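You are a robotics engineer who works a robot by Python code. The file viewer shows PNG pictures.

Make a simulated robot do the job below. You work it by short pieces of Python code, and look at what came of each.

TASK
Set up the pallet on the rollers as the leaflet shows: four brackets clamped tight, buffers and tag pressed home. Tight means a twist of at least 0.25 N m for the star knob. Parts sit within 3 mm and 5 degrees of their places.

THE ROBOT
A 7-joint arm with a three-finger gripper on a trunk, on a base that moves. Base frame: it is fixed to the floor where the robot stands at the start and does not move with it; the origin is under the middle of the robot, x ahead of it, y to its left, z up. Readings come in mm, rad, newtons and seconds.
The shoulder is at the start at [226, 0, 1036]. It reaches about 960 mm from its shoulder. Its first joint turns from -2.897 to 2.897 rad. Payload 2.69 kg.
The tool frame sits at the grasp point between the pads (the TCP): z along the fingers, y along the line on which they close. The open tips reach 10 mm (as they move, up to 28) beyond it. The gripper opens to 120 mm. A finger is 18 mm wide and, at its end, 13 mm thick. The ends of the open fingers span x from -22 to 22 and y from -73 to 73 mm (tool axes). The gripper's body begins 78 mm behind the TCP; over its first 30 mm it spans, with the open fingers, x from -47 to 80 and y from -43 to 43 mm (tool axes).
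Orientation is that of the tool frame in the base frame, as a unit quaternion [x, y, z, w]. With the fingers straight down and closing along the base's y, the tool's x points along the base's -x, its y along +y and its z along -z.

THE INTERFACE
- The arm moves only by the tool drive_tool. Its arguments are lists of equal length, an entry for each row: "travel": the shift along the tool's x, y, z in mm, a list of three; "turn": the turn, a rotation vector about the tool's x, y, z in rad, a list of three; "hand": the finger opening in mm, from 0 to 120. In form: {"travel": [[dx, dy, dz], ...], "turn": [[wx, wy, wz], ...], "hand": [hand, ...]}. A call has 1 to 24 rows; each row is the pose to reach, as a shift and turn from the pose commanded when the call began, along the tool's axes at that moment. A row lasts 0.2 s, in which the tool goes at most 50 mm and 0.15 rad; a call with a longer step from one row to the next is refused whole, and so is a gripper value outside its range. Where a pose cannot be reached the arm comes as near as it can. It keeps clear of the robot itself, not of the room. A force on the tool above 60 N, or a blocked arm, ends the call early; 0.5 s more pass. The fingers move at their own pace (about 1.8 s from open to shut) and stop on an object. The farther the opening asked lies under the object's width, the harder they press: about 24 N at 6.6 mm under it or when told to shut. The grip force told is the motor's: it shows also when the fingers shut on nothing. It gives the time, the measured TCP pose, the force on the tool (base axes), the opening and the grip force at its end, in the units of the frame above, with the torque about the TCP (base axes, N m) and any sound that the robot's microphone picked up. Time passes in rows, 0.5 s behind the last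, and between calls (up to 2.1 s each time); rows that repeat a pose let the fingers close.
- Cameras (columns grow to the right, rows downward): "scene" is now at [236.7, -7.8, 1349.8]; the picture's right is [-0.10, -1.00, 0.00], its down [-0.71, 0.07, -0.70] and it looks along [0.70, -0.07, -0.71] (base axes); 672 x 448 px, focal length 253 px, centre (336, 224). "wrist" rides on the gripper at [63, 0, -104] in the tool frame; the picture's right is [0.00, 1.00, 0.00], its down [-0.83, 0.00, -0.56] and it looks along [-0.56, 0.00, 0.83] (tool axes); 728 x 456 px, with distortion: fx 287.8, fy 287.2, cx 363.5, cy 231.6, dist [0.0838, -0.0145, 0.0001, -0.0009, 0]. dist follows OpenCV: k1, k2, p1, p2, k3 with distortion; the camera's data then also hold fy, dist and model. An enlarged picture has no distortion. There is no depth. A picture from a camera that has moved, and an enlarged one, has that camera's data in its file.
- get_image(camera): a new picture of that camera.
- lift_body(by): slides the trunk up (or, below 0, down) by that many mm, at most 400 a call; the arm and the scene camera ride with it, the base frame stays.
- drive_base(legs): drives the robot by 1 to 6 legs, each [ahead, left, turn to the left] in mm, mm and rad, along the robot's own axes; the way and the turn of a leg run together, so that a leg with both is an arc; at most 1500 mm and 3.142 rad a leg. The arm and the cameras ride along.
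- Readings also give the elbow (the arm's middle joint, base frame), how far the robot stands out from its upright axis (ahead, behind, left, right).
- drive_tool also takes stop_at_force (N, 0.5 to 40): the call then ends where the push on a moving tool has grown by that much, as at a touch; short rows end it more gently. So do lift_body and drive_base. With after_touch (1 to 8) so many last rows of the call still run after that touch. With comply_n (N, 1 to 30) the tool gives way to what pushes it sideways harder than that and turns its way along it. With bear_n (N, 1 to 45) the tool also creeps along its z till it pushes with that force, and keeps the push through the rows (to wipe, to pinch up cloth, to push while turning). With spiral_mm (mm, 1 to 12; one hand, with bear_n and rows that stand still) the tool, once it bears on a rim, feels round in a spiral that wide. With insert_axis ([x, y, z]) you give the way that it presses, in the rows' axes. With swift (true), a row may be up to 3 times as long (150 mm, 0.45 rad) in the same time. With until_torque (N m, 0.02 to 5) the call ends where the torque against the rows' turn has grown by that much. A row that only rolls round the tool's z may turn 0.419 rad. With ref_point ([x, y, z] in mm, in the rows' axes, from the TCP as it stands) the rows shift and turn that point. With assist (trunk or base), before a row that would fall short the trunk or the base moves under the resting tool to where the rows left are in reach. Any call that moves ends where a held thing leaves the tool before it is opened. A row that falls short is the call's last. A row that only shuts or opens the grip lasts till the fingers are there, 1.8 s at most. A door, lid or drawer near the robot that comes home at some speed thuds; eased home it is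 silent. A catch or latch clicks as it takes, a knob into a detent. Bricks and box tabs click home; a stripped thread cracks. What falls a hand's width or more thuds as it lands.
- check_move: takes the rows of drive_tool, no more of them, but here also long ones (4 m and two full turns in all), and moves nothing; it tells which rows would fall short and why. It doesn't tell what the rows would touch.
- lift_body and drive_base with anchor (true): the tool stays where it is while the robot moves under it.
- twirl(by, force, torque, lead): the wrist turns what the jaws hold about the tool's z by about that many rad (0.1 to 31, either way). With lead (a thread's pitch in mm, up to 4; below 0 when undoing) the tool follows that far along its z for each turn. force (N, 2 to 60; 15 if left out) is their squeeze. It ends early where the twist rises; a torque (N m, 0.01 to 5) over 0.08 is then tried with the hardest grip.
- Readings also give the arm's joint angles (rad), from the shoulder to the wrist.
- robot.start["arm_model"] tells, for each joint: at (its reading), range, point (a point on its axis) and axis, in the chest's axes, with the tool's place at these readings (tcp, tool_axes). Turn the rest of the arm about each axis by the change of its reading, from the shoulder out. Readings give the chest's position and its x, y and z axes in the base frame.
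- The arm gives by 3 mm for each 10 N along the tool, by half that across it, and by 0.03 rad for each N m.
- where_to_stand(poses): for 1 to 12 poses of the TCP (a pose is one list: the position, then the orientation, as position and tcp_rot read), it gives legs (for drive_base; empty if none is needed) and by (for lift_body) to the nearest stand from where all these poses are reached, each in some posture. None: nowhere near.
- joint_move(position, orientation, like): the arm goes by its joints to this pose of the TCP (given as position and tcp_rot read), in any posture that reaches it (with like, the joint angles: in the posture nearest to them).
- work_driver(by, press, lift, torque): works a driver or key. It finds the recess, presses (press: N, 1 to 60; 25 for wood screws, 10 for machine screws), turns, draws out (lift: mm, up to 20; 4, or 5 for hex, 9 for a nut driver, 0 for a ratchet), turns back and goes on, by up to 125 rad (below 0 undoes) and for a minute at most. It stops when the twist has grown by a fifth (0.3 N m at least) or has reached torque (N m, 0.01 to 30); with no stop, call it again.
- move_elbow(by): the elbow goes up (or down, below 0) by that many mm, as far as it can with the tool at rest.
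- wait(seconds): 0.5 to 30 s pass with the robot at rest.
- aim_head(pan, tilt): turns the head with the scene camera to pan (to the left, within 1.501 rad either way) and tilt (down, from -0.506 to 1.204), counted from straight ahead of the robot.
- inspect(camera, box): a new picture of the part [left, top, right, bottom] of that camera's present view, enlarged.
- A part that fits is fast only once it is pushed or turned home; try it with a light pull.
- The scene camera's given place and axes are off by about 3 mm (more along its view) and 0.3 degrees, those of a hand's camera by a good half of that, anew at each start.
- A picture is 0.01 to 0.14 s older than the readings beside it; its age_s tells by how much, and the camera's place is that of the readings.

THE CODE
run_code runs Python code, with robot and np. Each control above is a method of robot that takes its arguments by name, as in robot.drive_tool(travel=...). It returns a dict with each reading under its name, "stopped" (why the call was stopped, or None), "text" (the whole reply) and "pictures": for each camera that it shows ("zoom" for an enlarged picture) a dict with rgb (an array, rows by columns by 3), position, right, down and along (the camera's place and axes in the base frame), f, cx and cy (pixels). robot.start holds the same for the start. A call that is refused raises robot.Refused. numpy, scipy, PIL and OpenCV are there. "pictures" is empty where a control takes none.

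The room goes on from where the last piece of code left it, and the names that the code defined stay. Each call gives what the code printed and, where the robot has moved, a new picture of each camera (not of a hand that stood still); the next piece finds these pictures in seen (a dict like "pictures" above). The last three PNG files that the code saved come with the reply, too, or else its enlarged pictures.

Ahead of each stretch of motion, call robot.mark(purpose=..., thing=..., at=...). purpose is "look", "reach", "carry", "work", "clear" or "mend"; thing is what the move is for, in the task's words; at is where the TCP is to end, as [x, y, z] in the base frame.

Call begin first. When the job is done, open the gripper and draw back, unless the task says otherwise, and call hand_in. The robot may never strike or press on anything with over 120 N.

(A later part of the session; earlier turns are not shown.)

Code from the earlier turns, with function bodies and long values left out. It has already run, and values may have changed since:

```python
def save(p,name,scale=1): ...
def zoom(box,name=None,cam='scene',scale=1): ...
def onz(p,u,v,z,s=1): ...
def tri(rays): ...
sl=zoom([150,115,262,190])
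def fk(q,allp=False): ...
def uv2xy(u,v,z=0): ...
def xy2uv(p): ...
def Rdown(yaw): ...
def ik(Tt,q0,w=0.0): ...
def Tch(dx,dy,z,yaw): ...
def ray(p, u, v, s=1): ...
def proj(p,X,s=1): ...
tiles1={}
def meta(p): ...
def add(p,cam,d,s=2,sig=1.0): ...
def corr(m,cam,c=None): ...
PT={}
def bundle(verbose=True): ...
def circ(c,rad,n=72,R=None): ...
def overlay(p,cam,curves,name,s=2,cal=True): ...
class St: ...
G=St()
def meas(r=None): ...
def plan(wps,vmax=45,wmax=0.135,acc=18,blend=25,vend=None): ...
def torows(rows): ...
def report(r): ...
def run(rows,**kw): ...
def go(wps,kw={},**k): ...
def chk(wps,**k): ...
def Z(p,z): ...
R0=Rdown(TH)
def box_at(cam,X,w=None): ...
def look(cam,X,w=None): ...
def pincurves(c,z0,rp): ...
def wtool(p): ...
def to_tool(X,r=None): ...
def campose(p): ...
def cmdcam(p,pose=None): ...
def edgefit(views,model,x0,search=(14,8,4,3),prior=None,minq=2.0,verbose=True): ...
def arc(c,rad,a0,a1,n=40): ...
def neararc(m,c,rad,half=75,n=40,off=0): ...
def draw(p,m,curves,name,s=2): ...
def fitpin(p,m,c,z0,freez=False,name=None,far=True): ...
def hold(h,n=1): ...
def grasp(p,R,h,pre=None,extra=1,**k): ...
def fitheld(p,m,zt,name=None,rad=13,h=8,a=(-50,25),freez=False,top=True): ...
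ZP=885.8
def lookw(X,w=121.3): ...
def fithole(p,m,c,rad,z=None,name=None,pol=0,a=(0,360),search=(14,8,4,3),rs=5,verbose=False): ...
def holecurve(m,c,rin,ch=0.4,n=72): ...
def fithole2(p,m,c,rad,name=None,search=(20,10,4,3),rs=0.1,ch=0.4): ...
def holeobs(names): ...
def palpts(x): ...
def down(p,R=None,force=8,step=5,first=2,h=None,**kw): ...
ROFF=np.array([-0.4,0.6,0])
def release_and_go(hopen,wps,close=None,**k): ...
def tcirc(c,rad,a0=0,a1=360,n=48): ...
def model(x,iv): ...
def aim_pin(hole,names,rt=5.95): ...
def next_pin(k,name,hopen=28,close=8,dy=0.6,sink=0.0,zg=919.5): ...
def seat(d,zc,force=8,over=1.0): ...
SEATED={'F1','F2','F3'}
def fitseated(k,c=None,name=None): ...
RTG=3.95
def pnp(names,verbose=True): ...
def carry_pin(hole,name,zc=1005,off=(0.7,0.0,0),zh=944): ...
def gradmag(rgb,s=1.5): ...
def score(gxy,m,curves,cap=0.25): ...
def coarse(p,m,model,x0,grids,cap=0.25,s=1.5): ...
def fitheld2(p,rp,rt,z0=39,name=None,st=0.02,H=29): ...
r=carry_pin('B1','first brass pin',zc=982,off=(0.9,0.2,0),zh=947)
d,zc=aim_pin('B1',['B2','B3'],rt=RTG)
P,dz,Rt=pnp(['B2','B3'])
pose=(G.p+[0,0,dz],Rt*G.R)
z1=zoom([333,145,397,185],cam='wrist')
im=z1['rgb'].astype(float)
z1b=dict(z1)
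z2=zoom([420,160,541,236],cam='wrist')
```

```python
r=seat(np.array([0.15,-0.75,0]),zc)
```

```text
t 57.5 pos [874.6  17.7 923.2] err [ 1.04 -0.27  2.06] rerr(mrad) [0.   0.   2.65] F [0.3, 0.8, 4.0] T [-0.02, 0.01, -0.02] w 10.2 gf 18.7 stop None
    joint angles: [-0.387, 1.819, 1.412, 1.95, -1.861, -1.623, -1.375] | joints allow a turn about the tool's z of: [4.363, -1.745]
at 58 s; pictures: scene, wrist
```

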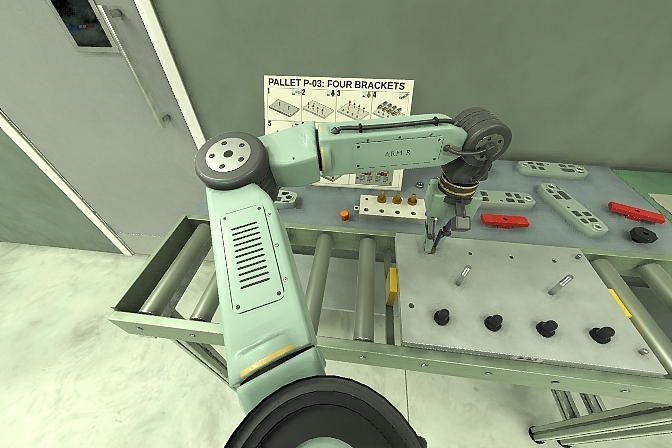

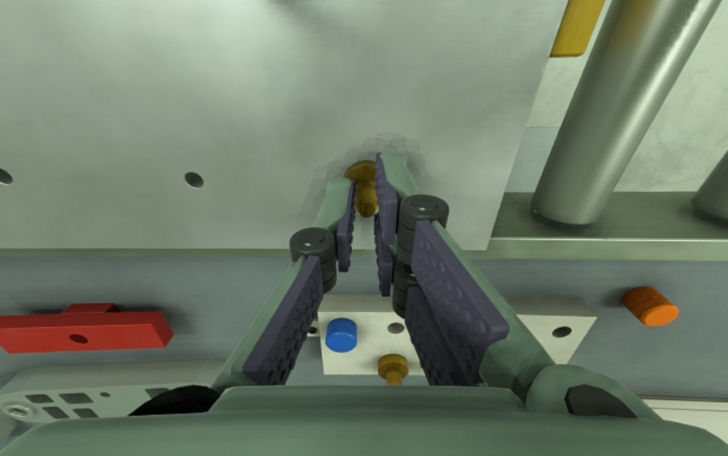

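```python
SEATED.add('B1')
def next_pin(k,name,hopen=26,close=4,dy=0.8,zg=920.5,zc=972):
    tgt=Z(PT[k]+ROFF,zg)-R0.apply([0,dy,0])
    robot.mark(purpose='reach',thing=name,at=list(tgt))
    return release_and_go(hopen,[(Z(G.p,zc),None,None),(Z(tgt,zc),R0,None),(tgt,None,None)],close,blend=25,acc=15,vend=5)
r=next_pin('g2','second brass pin')
assert 9<r['width']<12.5
r=carry_pin('B2','second brass pin',zc=985,off=(1.0,-0.6,0),zh=947)
d,zc=aim_pin('B2',['B3','B4','B1'],rt=RTG)
_=fitseated('B1',name='b.png')
```

```text
t 61.8 pos [1063.8   85.6  922. ] err [ 0.69 -1.87  1.5 ] rerr(mrad) [2.2  1.78 2.65] F [0.0, -0.6, 0.6] T [-0.01, 0.01, -0.01] w 10.7 gf 16.7 stop None
    mean force: [0.13, 0.23, -0.19] | joint angles: [-0.377, 1.745, 1.463, 1.396, -1.726, -1.709, -0.827] | joints allow a turn about the tool's z of: [3.84, -2.269]
t 64.6 pos [853.8 -71.8 947.2] err [-1.13 -1.74  0.2 ] rerr(mrad) [0.21 1.99 2.65] F [0.6, 0.8, -0.9] T [0.01, -0.04, 0.02] w 10.2 gf 23.7 stop None
    joint angles: [-0.131, 1.854, 1.422, 1.773, -1.88, -1.655, -1.464] | joints allow a turn about the tool's z of: [4.538, -1.571]
pnp [766.62 -93.42] -12.570409856743822 dz 0.8969622604323209 tilt [ 5.03 -3.  ] res ['B3', 'B4', 'B1'] [-0.01  0.03  0.01 -0.01 -0.   -0.19  0.01 -0.   -0.3  -0.35]
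fit n 170 med 0.27 x [ 0.21  0.94 40.15  3.21  3.59]
shift [1.69 0.4  0.  ] contact z 925.0483623416653
at 65 s; pictures: scene, wrist, a.png, b.png
```

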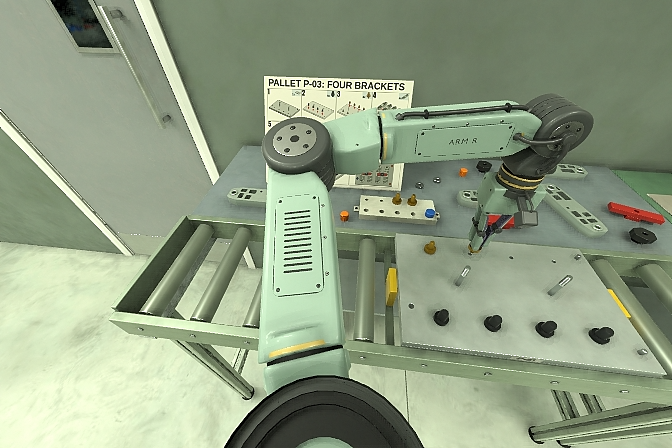

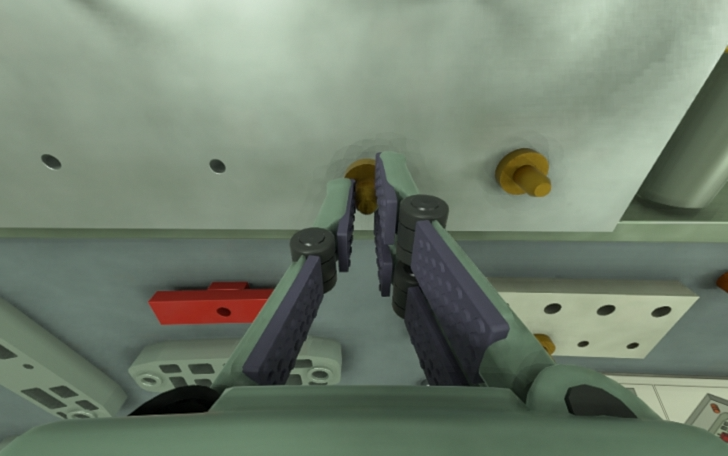

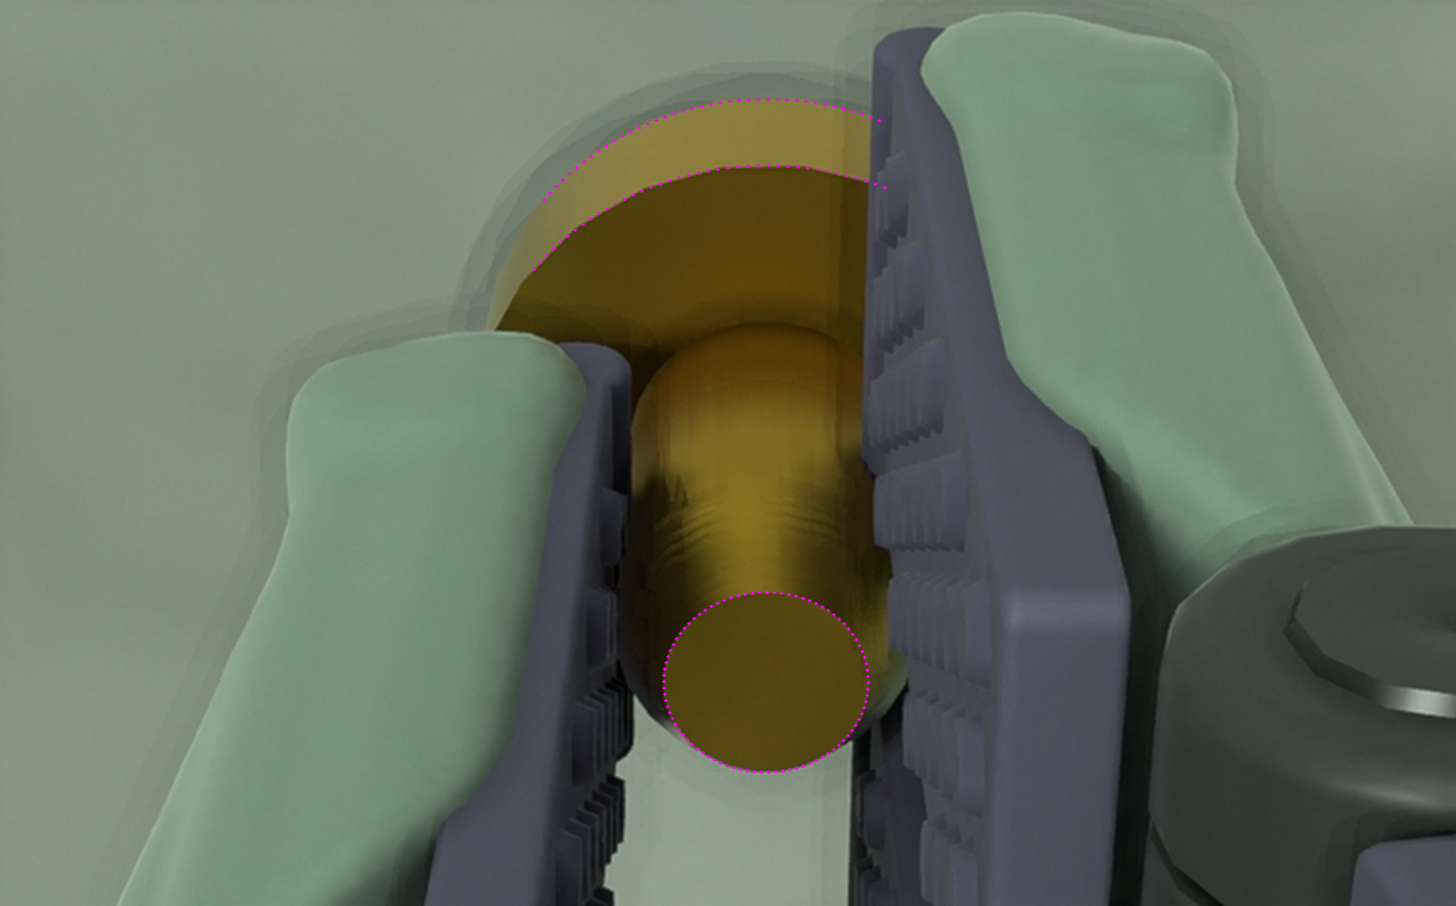

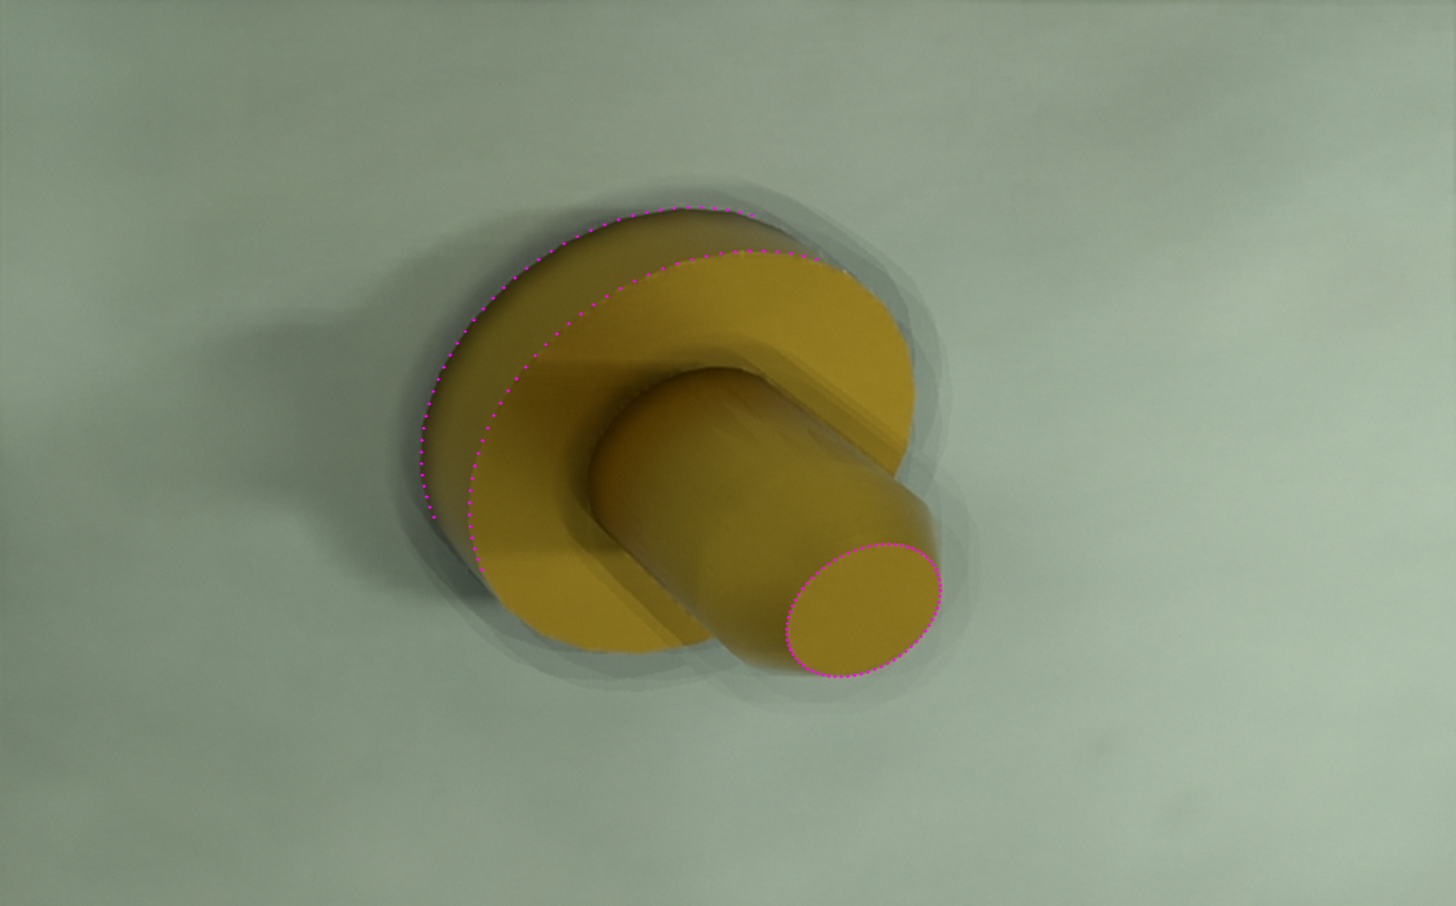

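```python
print(r['robot x, y, heading'],r['chest position'],r['chest axes'])
r=seat(d*0.8,zc)
```

```text
[284.2, 277.4, 0.004] [411.8, 277.0, 1036.5] [[1.0, 0.003, 0.0], [-0.003, 1.0, 0.0001], [0.0, -0.0001, 1.0]]
t 66.2 pos [856.6 -69.3 926.5] err [0.32 0.43 2.45] rerr(mrad) [2.84 7.74 4.64] F [-2.8, 0.4, 1.0] T [0.0, 0.11, 0.0] w 10.2 gf 23.5 stop None
    joint angles: [-0.138, 1.836, 1.459, 1.787, -1.861, -1.621, -1.459] | joints allow a turn about the tool's z of: [4.363, -1.571]
at 66 s; pictures: scene, wrist
```

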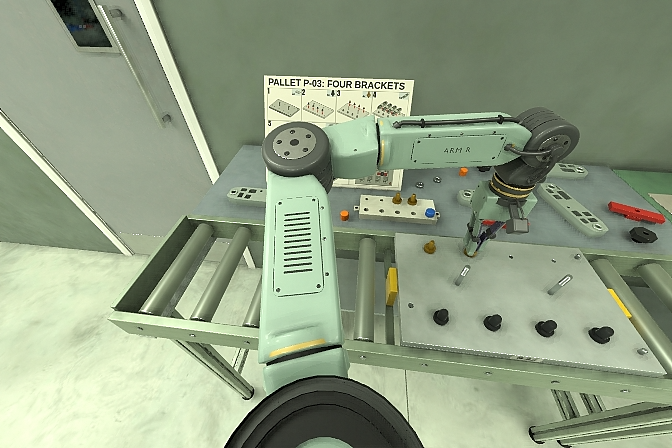

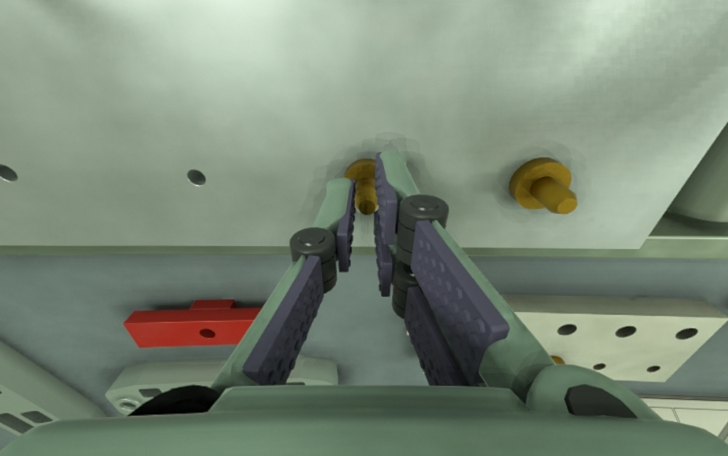

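```python
SEATED.add('B2')
r=next_pin('g3','third brass pin',zg=920)
assert 9<r['width']<12.5
r=carry_pin('B3','third brass pin',zc=985,off=(1.0,-0.8,0),zh=945)
d,zc=aim_pin('B3',['B4','B2','B1'],rt=RTG)
```

```text
t 70.5 pos [1053.8   45.8  921.2] err [ 0.3  -0.63  1.2 ] rerr(mrad) [ 1.56 -4.19  4.64] F [0.4, 0.3, 0.5] T [-0.05, 0.02, -0.01] w 10.2 gf 18.6 stop None
    mean force: [-0.1, 0.44, -0.24] | joint angles: [-0.297, 1.765, 1.492, 1.377, -1.744, -1.684, -0.885] | joints allow a turn about the tool's z of: [3.84, -2.269]
t 73.4 pos [ 837.  -158.5  944.7] err [ 0.92 -0.36 -0.3 ] rerr(mrad) [ 1.56 -4.19  4.64] F [0.0, -0.2, -0.3] T [-0.01, -0.01, 0.03] w 10.2 gf 18.6 stop None
    joint angles: [0.124, 1.862, 1.496, 1.559, -1.859, -1.649, -1.492] | joints allow a turn about the tool's z of: [4.538, -1.571]
pnp [765.78 -93.01] -12.615697906492931 dz -0.052382723050520434 tilt [ 6.23 -3.23] res ['B4', 'B2', 'B1'] [ 0.05  0.02 -1.74 -0.34  0.55  0.12  0.62 -0.12 -1.25 -0.75]
fit n 171 med 0.24 x [-0.13  0.81 40.02 -2.9  -0.72]
shift [-0.33  1.21  0.  ] contact z 925.8770047544627
at 73 s; pictures: scene, wrist, a.png
```

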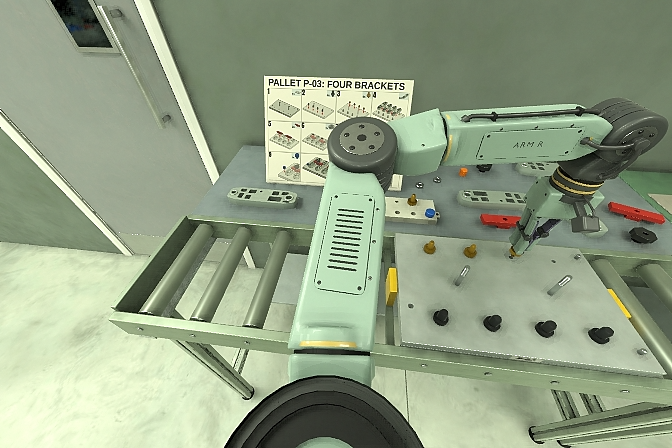

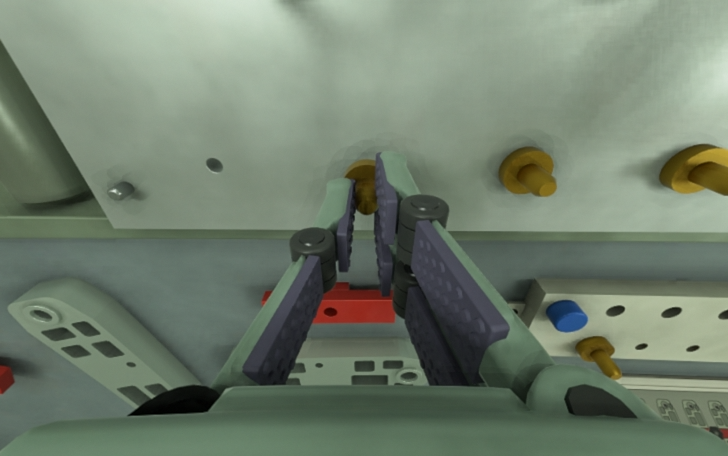

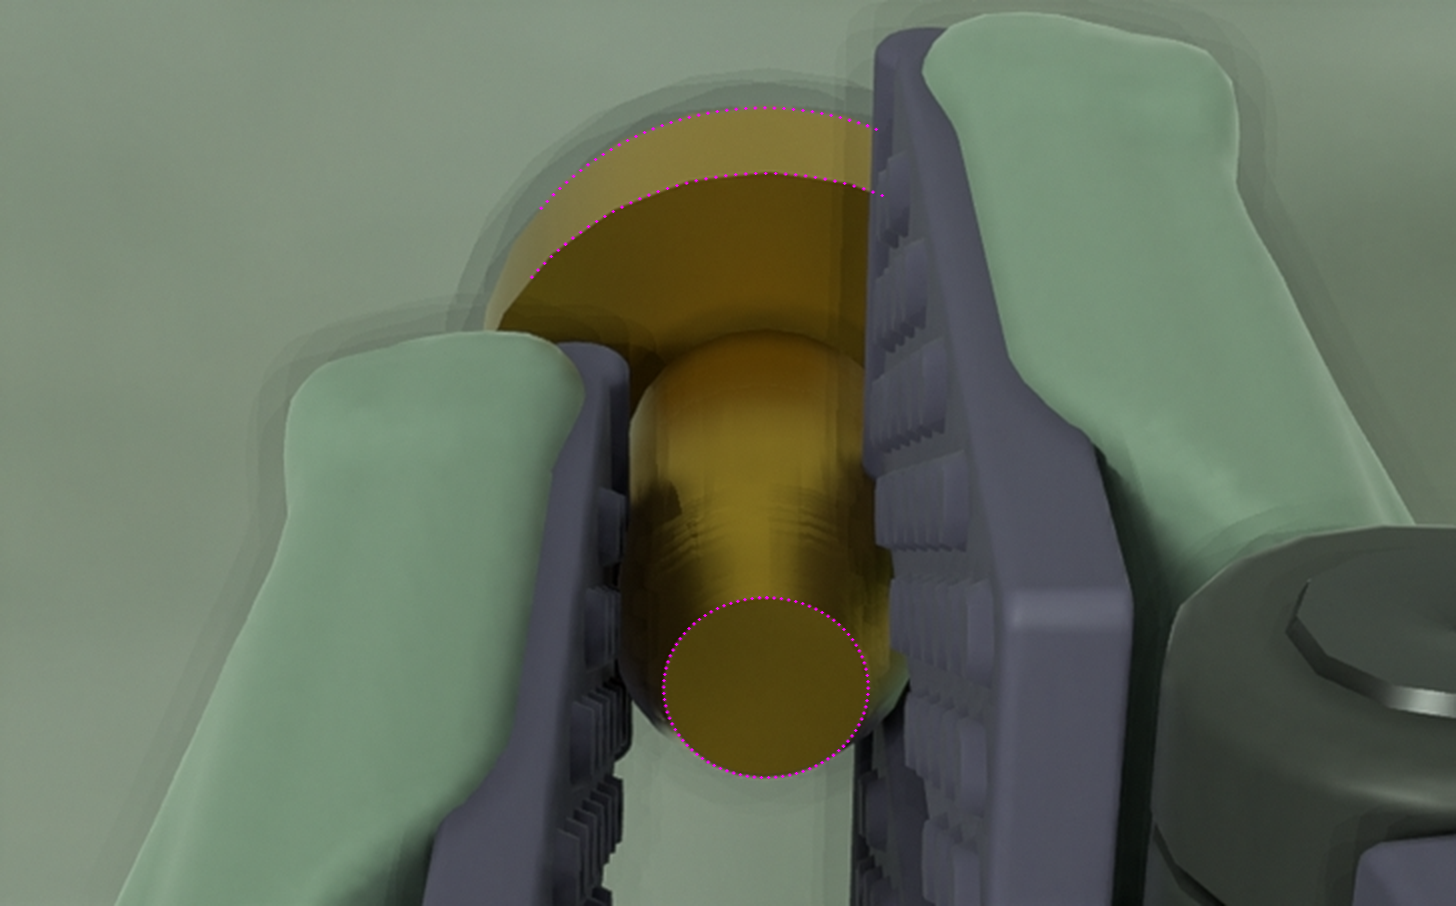

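```python
r=seat(d*0.6,zc)
if not r['stopped']:
    SEATED.add('B3')
    r=next_pin('g4','fourth brass pin',zg=920)
    assert 9<r['width']<12.5
    r=carry_pin('B4','fourth brass pin',zc=985,off=(0.6,-0.4,0),zh=950)
    d,zc=aim_pin('B4',['B3','B2'],rt=RTG)
```

```text
t 75.0 pos [ 836.  -158.1  924. ] err [ 0.12 -0.69 -0.88] rerr(mrad) [-0.21 -1.99  4.64] F [0.8, 0.2, -0.6] T [0.02, 0.02, -0.01] w 10.2 gf 18.6 stop None
    joint angles: [0.119, 1.834, 1.511, 1.581, -1.833, -1.627, -1.503] | joints allow a turn about the tool's z of: [4.538, -1.571]
t 79.5 pos [1044.2    4.4  922.2] err [-0.21 -0.93  2.2 ] rerr(mrad) [ 1.78 -2.2   2.44] F [0.5, 0.7, 0.8] T [0.0, -0.01, 0.01] w 10.2 gf 18.4 stop None
    mean force: [0.25, 0.19, 0.23] | joint angles: [-0.204, 1.772, 1.503, 1.33, -1.745, -1.684, -0.93] | joints allow a turn about the tool's z of: [3.84, -2.094]
t 82.6 pos [ 818.3 -246.6  951.8] err [ 1.69 -0.67  1.8 ] rerr(mrad) [-0.21 -1.99  4.64] F [-0.3, 0.1, 0.1] T [0.0, 0.03, 0.01] w 10.2 gf 18.8 stop None
    joint angles: [0.398, 1.852, 1.539, 1.25, -1.826, -1.689, -1.454] | joints allow a turn about the tool's z of: [4.363, -1.571]
pnp [764.57 -94.3 ] -12.524110726367576 dz 1.3953543472545717 tilt [ 5.24 -3.05] res ['B3', 'B2'] [-0.07 -0.08  0.07  0.1   0.12 -0.03  0.2   0.05]
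fit n 172 med 0.26 x [-0.19  0.87 39.13 -6.55  1.96]
shift [-1.61 -0.04  0.  ] contact z 923.5351317403411
at 83 s; pictures: scene, wrist, a.png
```

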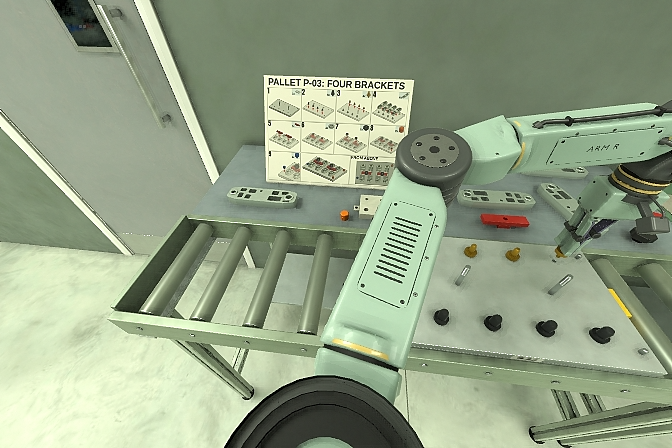

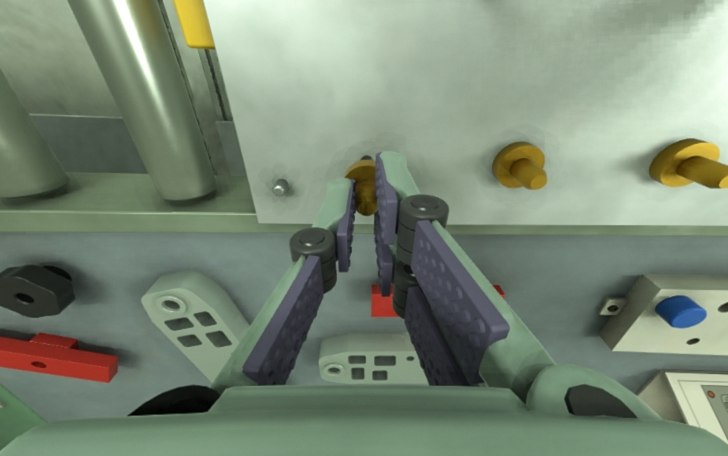

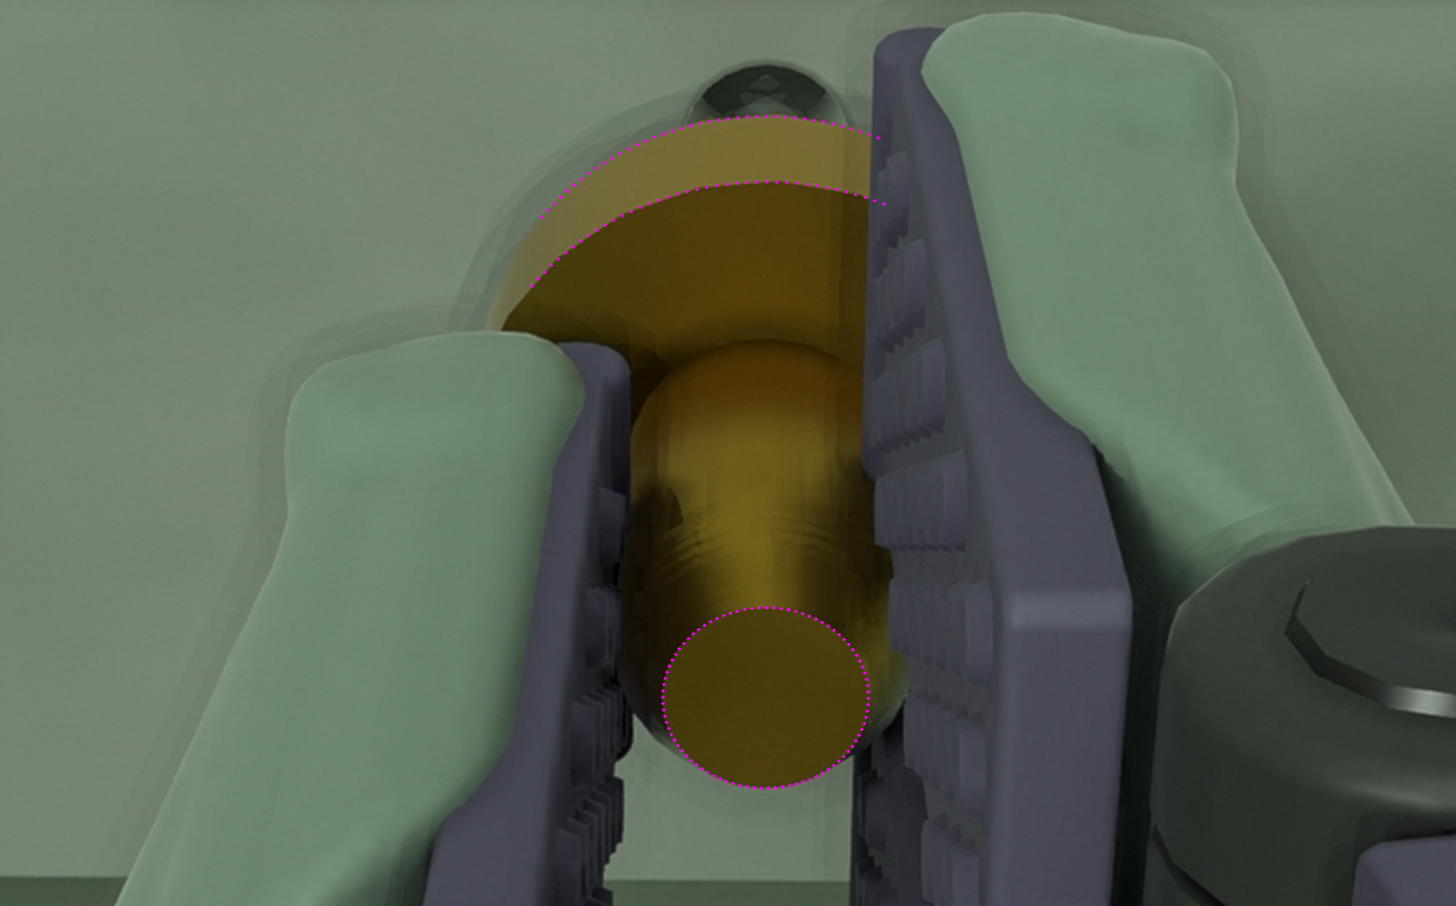

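```python
P,dz,Rt=pnp(['B3','B2'])
pose=(G.p+[0,0,dz],Rt*G.R)
z1=zoom([303,125,424,201],cam='wrist');m=cmdcam(z1,pose)
def model(x,iv): return [(neararc(m,[x[0],x[1],ZP-0.4],4.3,48),-1)]
x=edgefit([(z1['rgb'],m)],model,P['B4'][:2],search=(8,4,3),minq=1)
print(x-P['B4'][:2])
WS={'pose':pose,'br3':zoom([125,255,290,400],cam='wrist'),'k2':zoom([0,245,170,395],cam='wrist'),'dB':zoom([220,150,341,226],cam='wrist')}
save(WS['br3'],'a.png',2);save(WS['k2'],'b.png',2);save(WS['dB'],'c.png',2)
d2=d+np.r_[x-P['B4'][:2],0]*0.8
print(d2)
r=seat(d2*0.75,zc)
```

```text
pnp [764.57 -94.3 ] -12.524588374674652 dz 1.395198224838839 tilt [ 5.24 -3.05] res ['B3', 'B2'] [-0.07 -0.07  0.07  0.09  0.12 -0.03  0.2   0.05]
fit n 40 med 0.19 x [ 815.48 -244.26]
[-0.15  0.62]
[-1.73  0.45  0.  ]
t 84.1 pos [ 816.6 -246.5  923.8] err [ 1.29 -0.91  1.26] rerr(mrad) [-0.42 -3.98  4.64] F [1.1, -0.2, 4.2] T [-0.05, 0.02, -0.01] w 10.2 gf 19.0 stop None
    joint angles: [0.387, 1.817, 1.566, 1.292, -1.803, -1.644, -1.473] | joints allow a turn about the tool's z of: [4.363, -1.571]
at 84 s; pictures: scene, wrist, a.png, b.png, c.png
```

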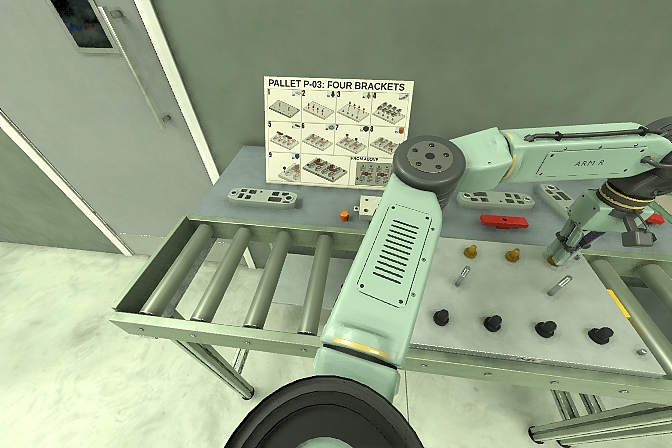

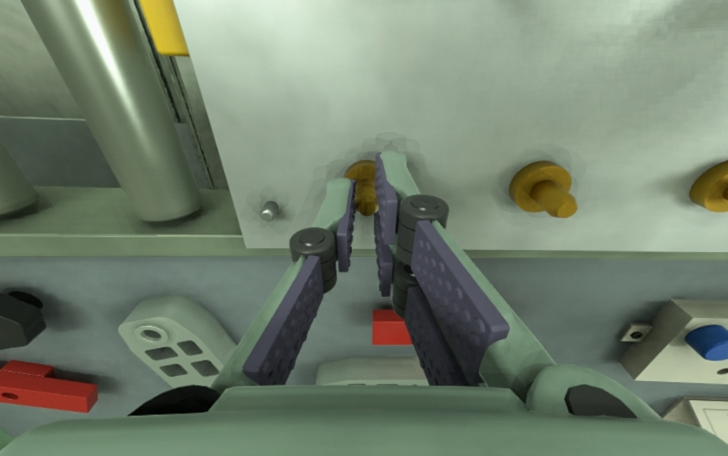

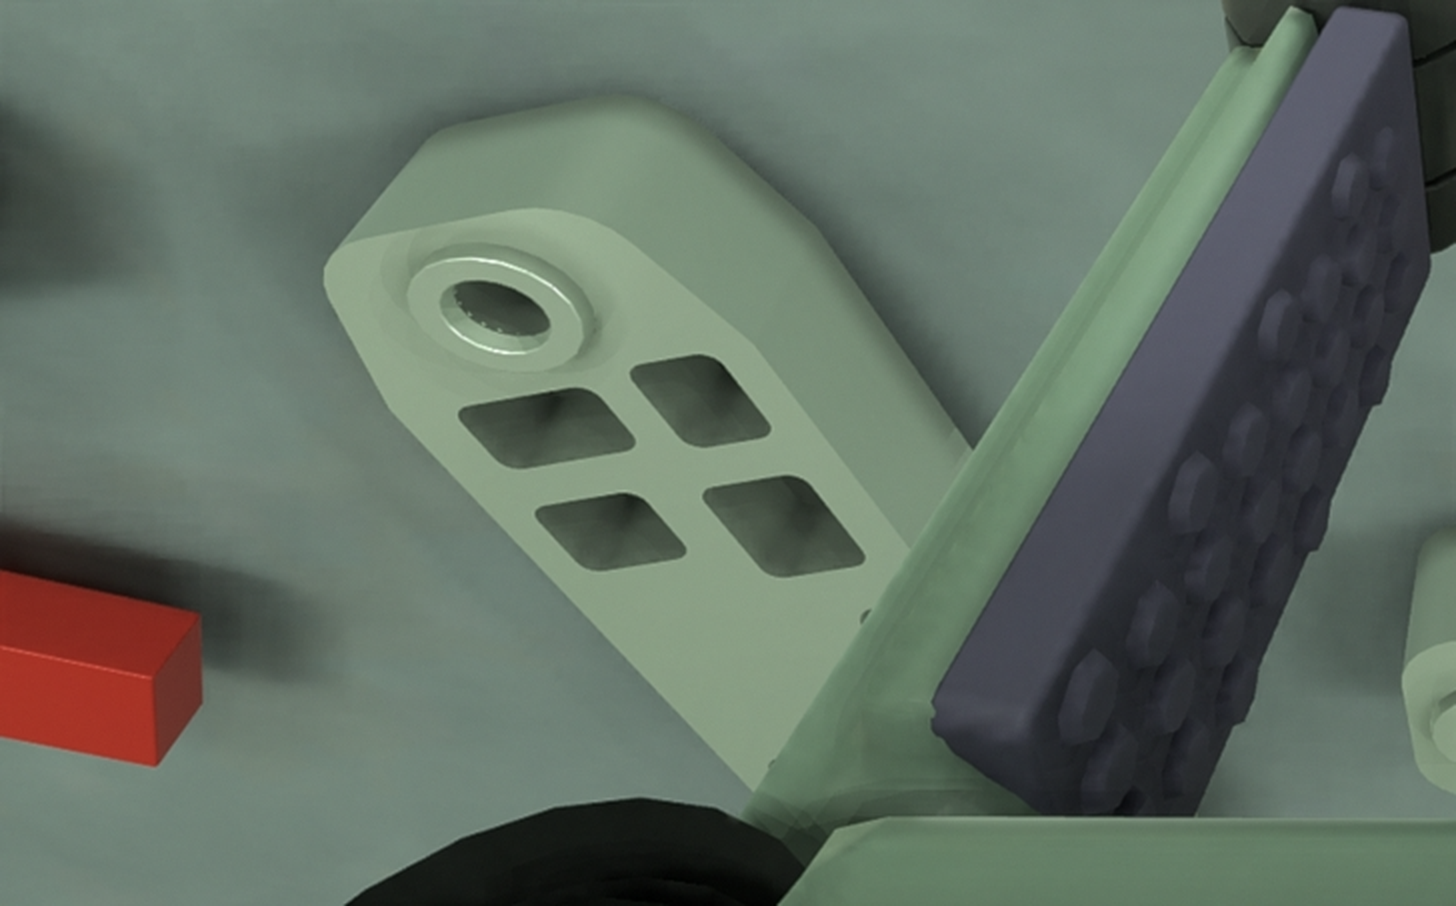

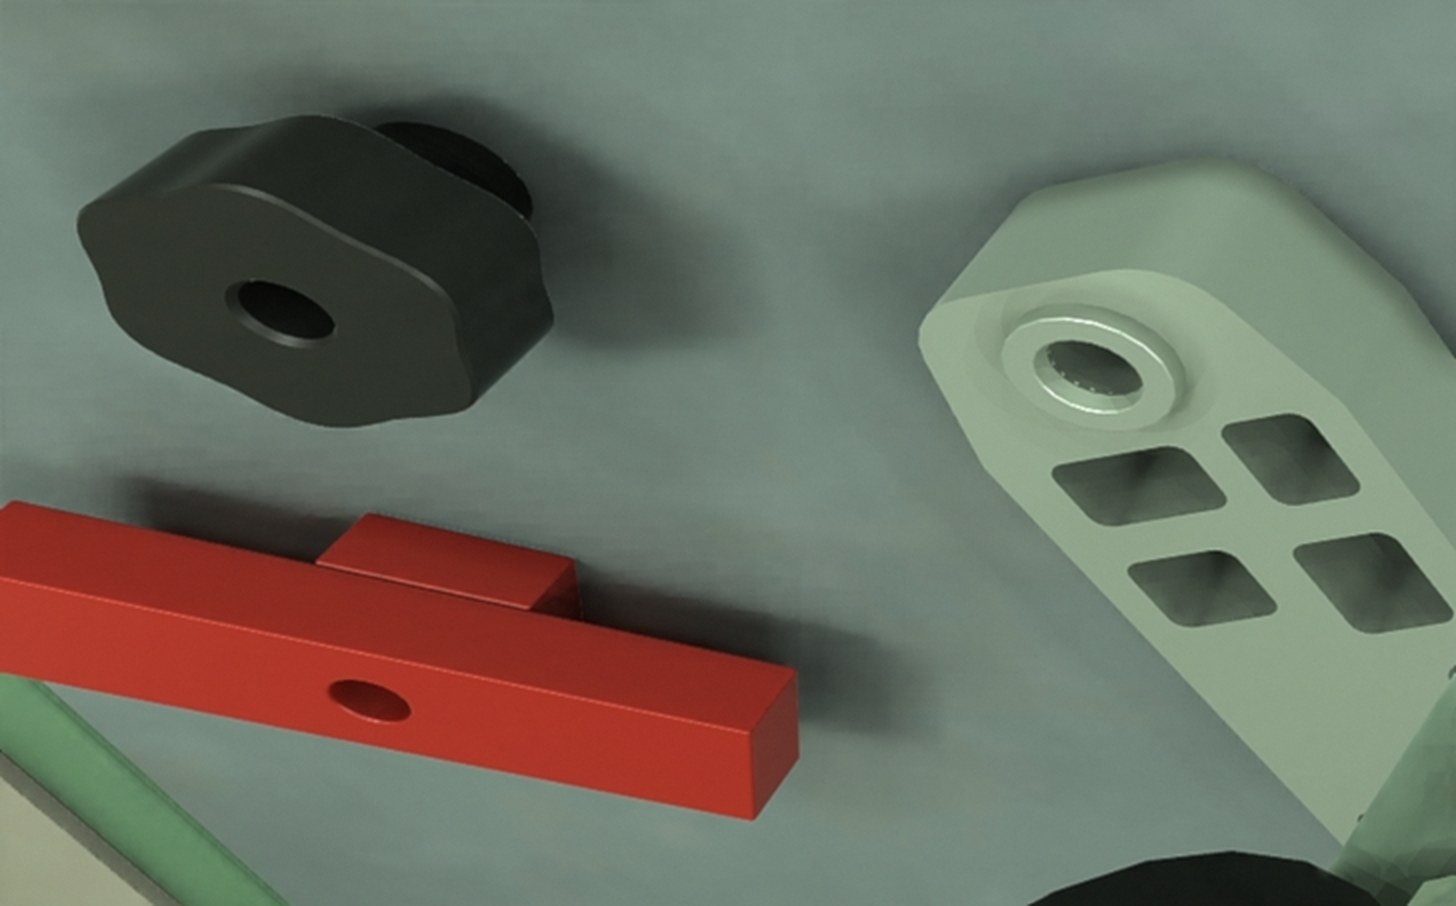

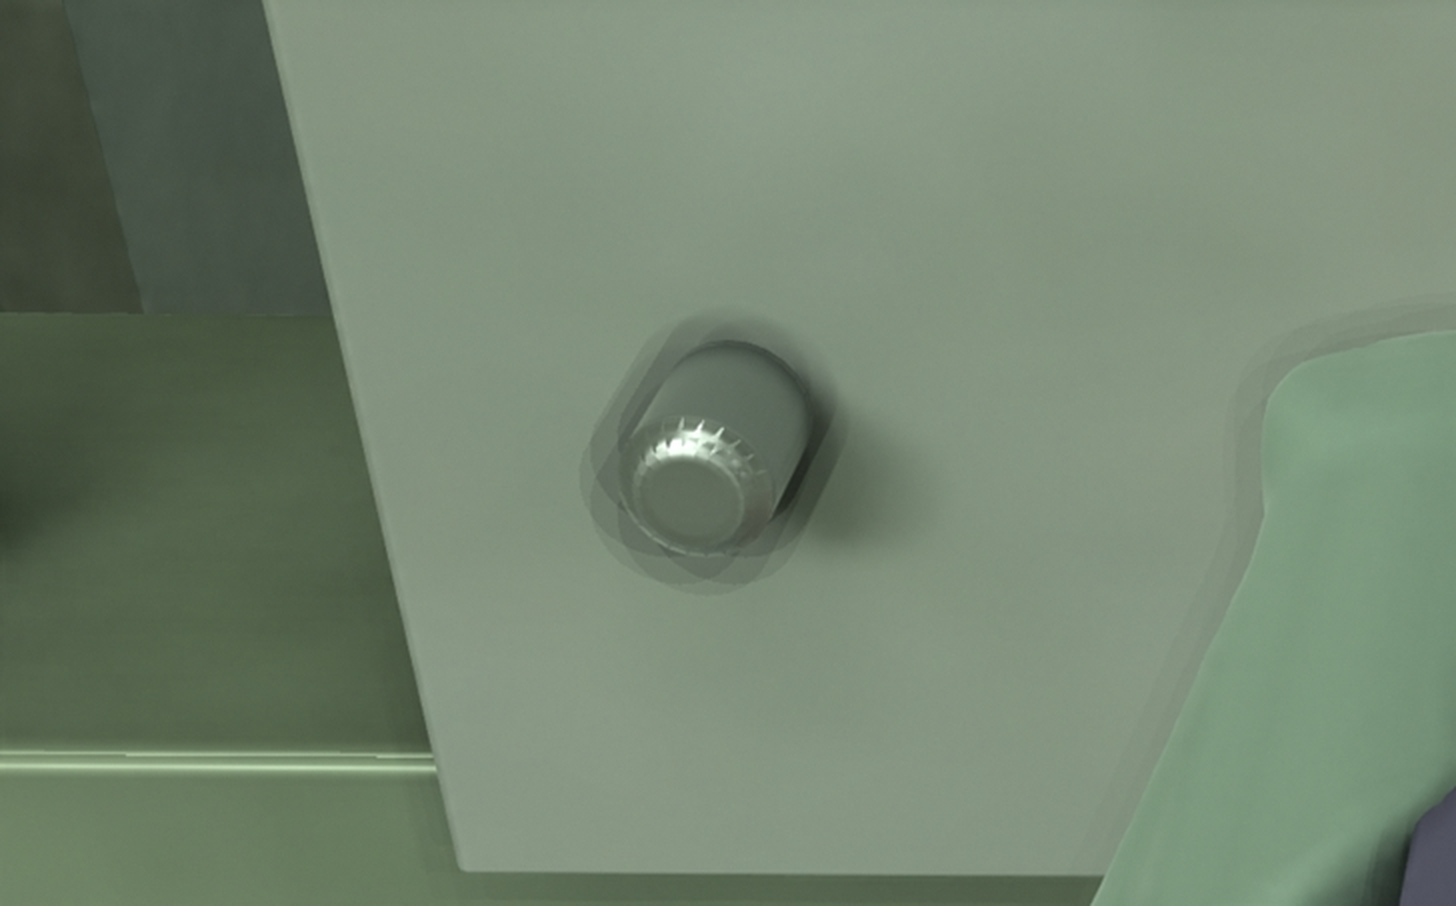

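```python
SEATED.add('B4')
save(tiles1['wbr1'],'a.png',2);save(tiles1['left'],'b.png',2)
```

```text
at 84 s; pictures: a.png, b.png
```

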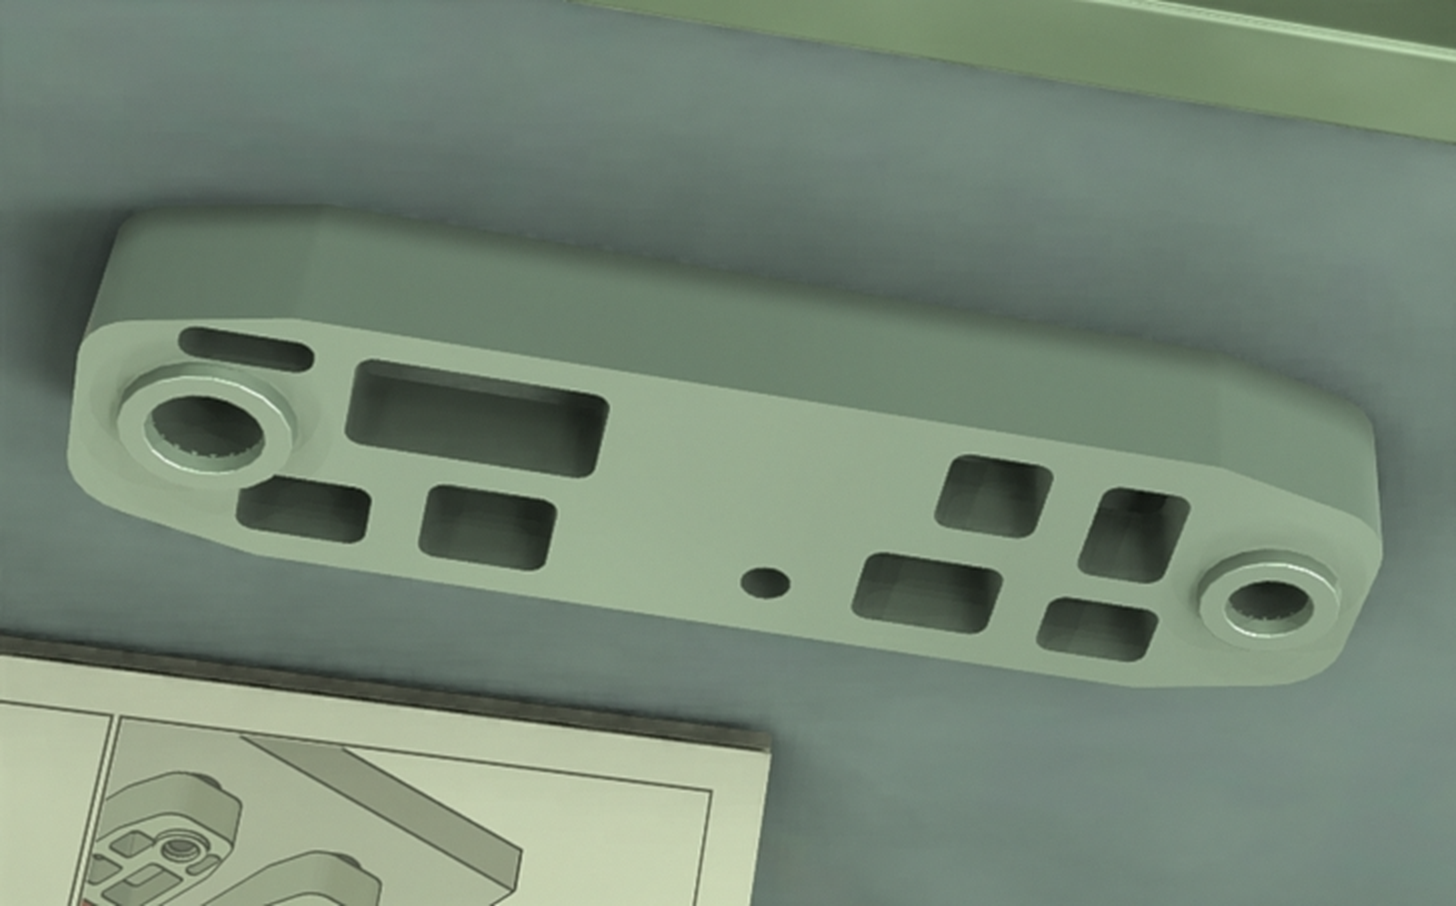

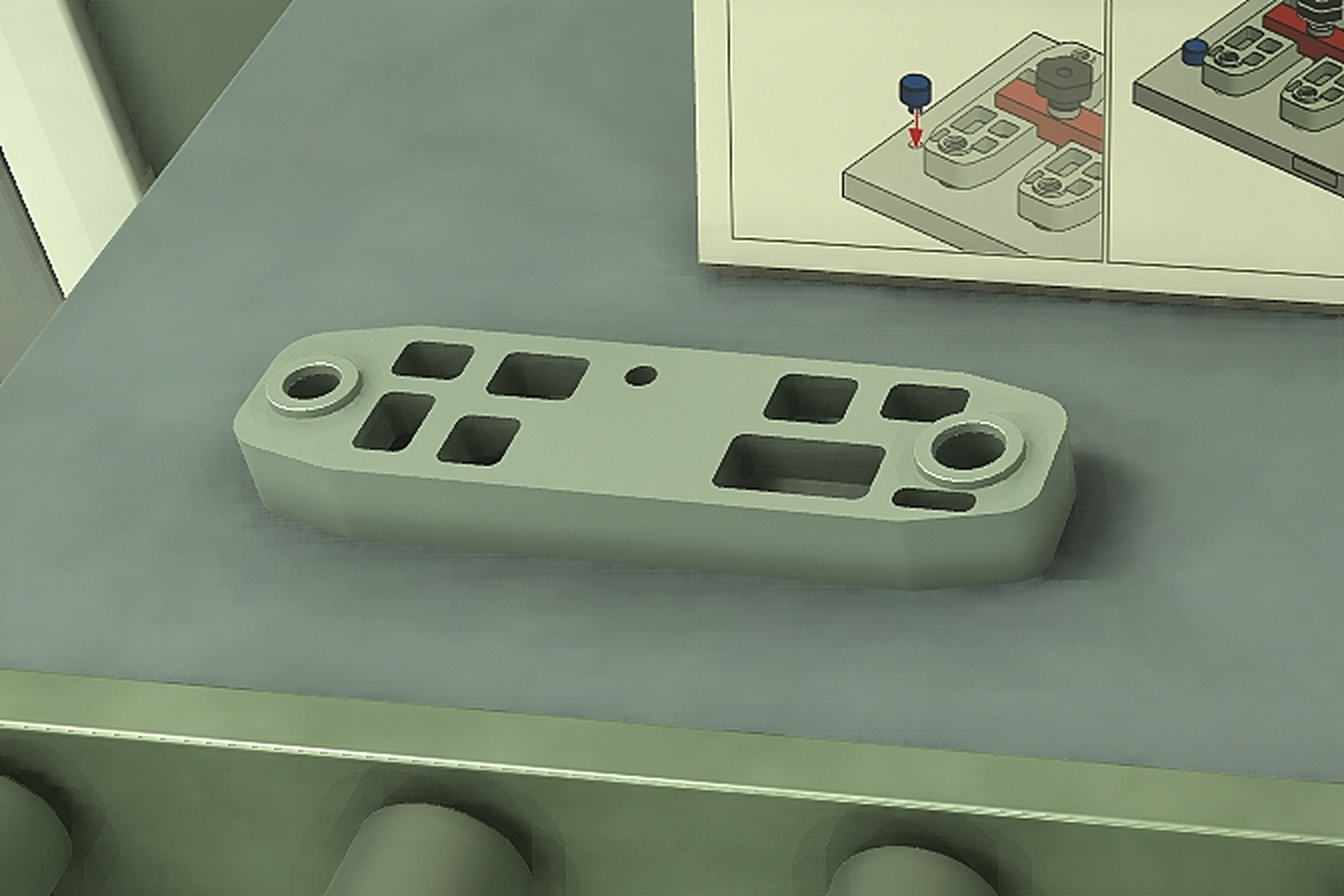

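```python
mw=corr(meta(tiles1['wbr1']),'w');ms=corr(meta(tiles1['left']),'s');ms0=corr(meta(sl),'s')
pts={'big':((204,426),(969,446),(752,433)),'small':((1268,602),(312,383),(240,393)),'dot':((765,583),(641,376),(510,389)),'nb':((297,319),(904,521),(685,482)),'nbb':((331,206),(914,589),(699,546)),'ns':((1224,467),(330,467),(228,448)),'fb':((257,553),(945,372),(772,386)),'fs':((1135,687),(422,326),(334,357))}
B1P={}
for k,(a_,b_,c_) in pts.items():
    X,e=tri([ray(mw,*a_,2),ray(ms,*b_,2),ray(ms0,*c_,2)]);B1P[k]=X;print(k,X,e,xy2uv(X))
ax=B1P['small']-B1P['big'];print(np.linalg.norm(ax),np.degrees(np.arctan2(ax[1],ax[0])))
ax/=np.linalg.norm(ax);ay=np.cross([0,0,1],ax);c=(B1P['small']+B1P['big'])/2
for k,X in B1P.items(): print(k,(X-c)@ax,(X-c)@ay)
```

```text
big [1094.1   348.91  886.5 ] [0.92, 0.83, 0.14] [995.66 572.24]
small [1132.94  508.83  886.8 ] [0.92, 0.8, 0.17] [999.83 736.76]
dot [1132.08  430.43  884.39] [0.51, 0.38, 0.2] [1015.56  659.94]
nb [1073.94  364.31  882.57] [0.41, 0.34, 0.32] [972.7  583.03]
nbb [1070.83  365.51  863.59] [0.6, 1.32, 0.8] [969.4  583.54]
ns [1101.44  500.65  885.9 ] [0.82, 1.45, 0.81] [970.77 722.11]
fb [1126.28  353.26  884.44] [1.45, 3.12, 1.95] [1026.19  583.29]
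fs [1154.89  487.83  886.13] [0.64, 1.43, 0.87] [1025.71  720.87]
164.5716921074523 76.34670525545849
big -82.28584605372619 1.0958064381199946e-13
small 82.28584605372613 1.106876042736316e-13
dot 5.891913944513866 -17.671309709581287
nb -72.08710893933733 23.22491447558524
nbb -71.69065454562696 26.531613049117592
ns 66.9054512523478 28.680728176834915
fb -70.46343148335795 -30.24701668866717
fs 67.05711391300878 -26.27989916532265
at 84 s; pictures: none, as the robot has not moved
```

```python
zs=look('scene',G.p+[0,0,15]);save(zs,'a.png',2)
zw=zoom([270,140,480,310],'b.png',cam='wrist',scale=2)
```

```text
at 84 s; pictures: a.png, b.png
```

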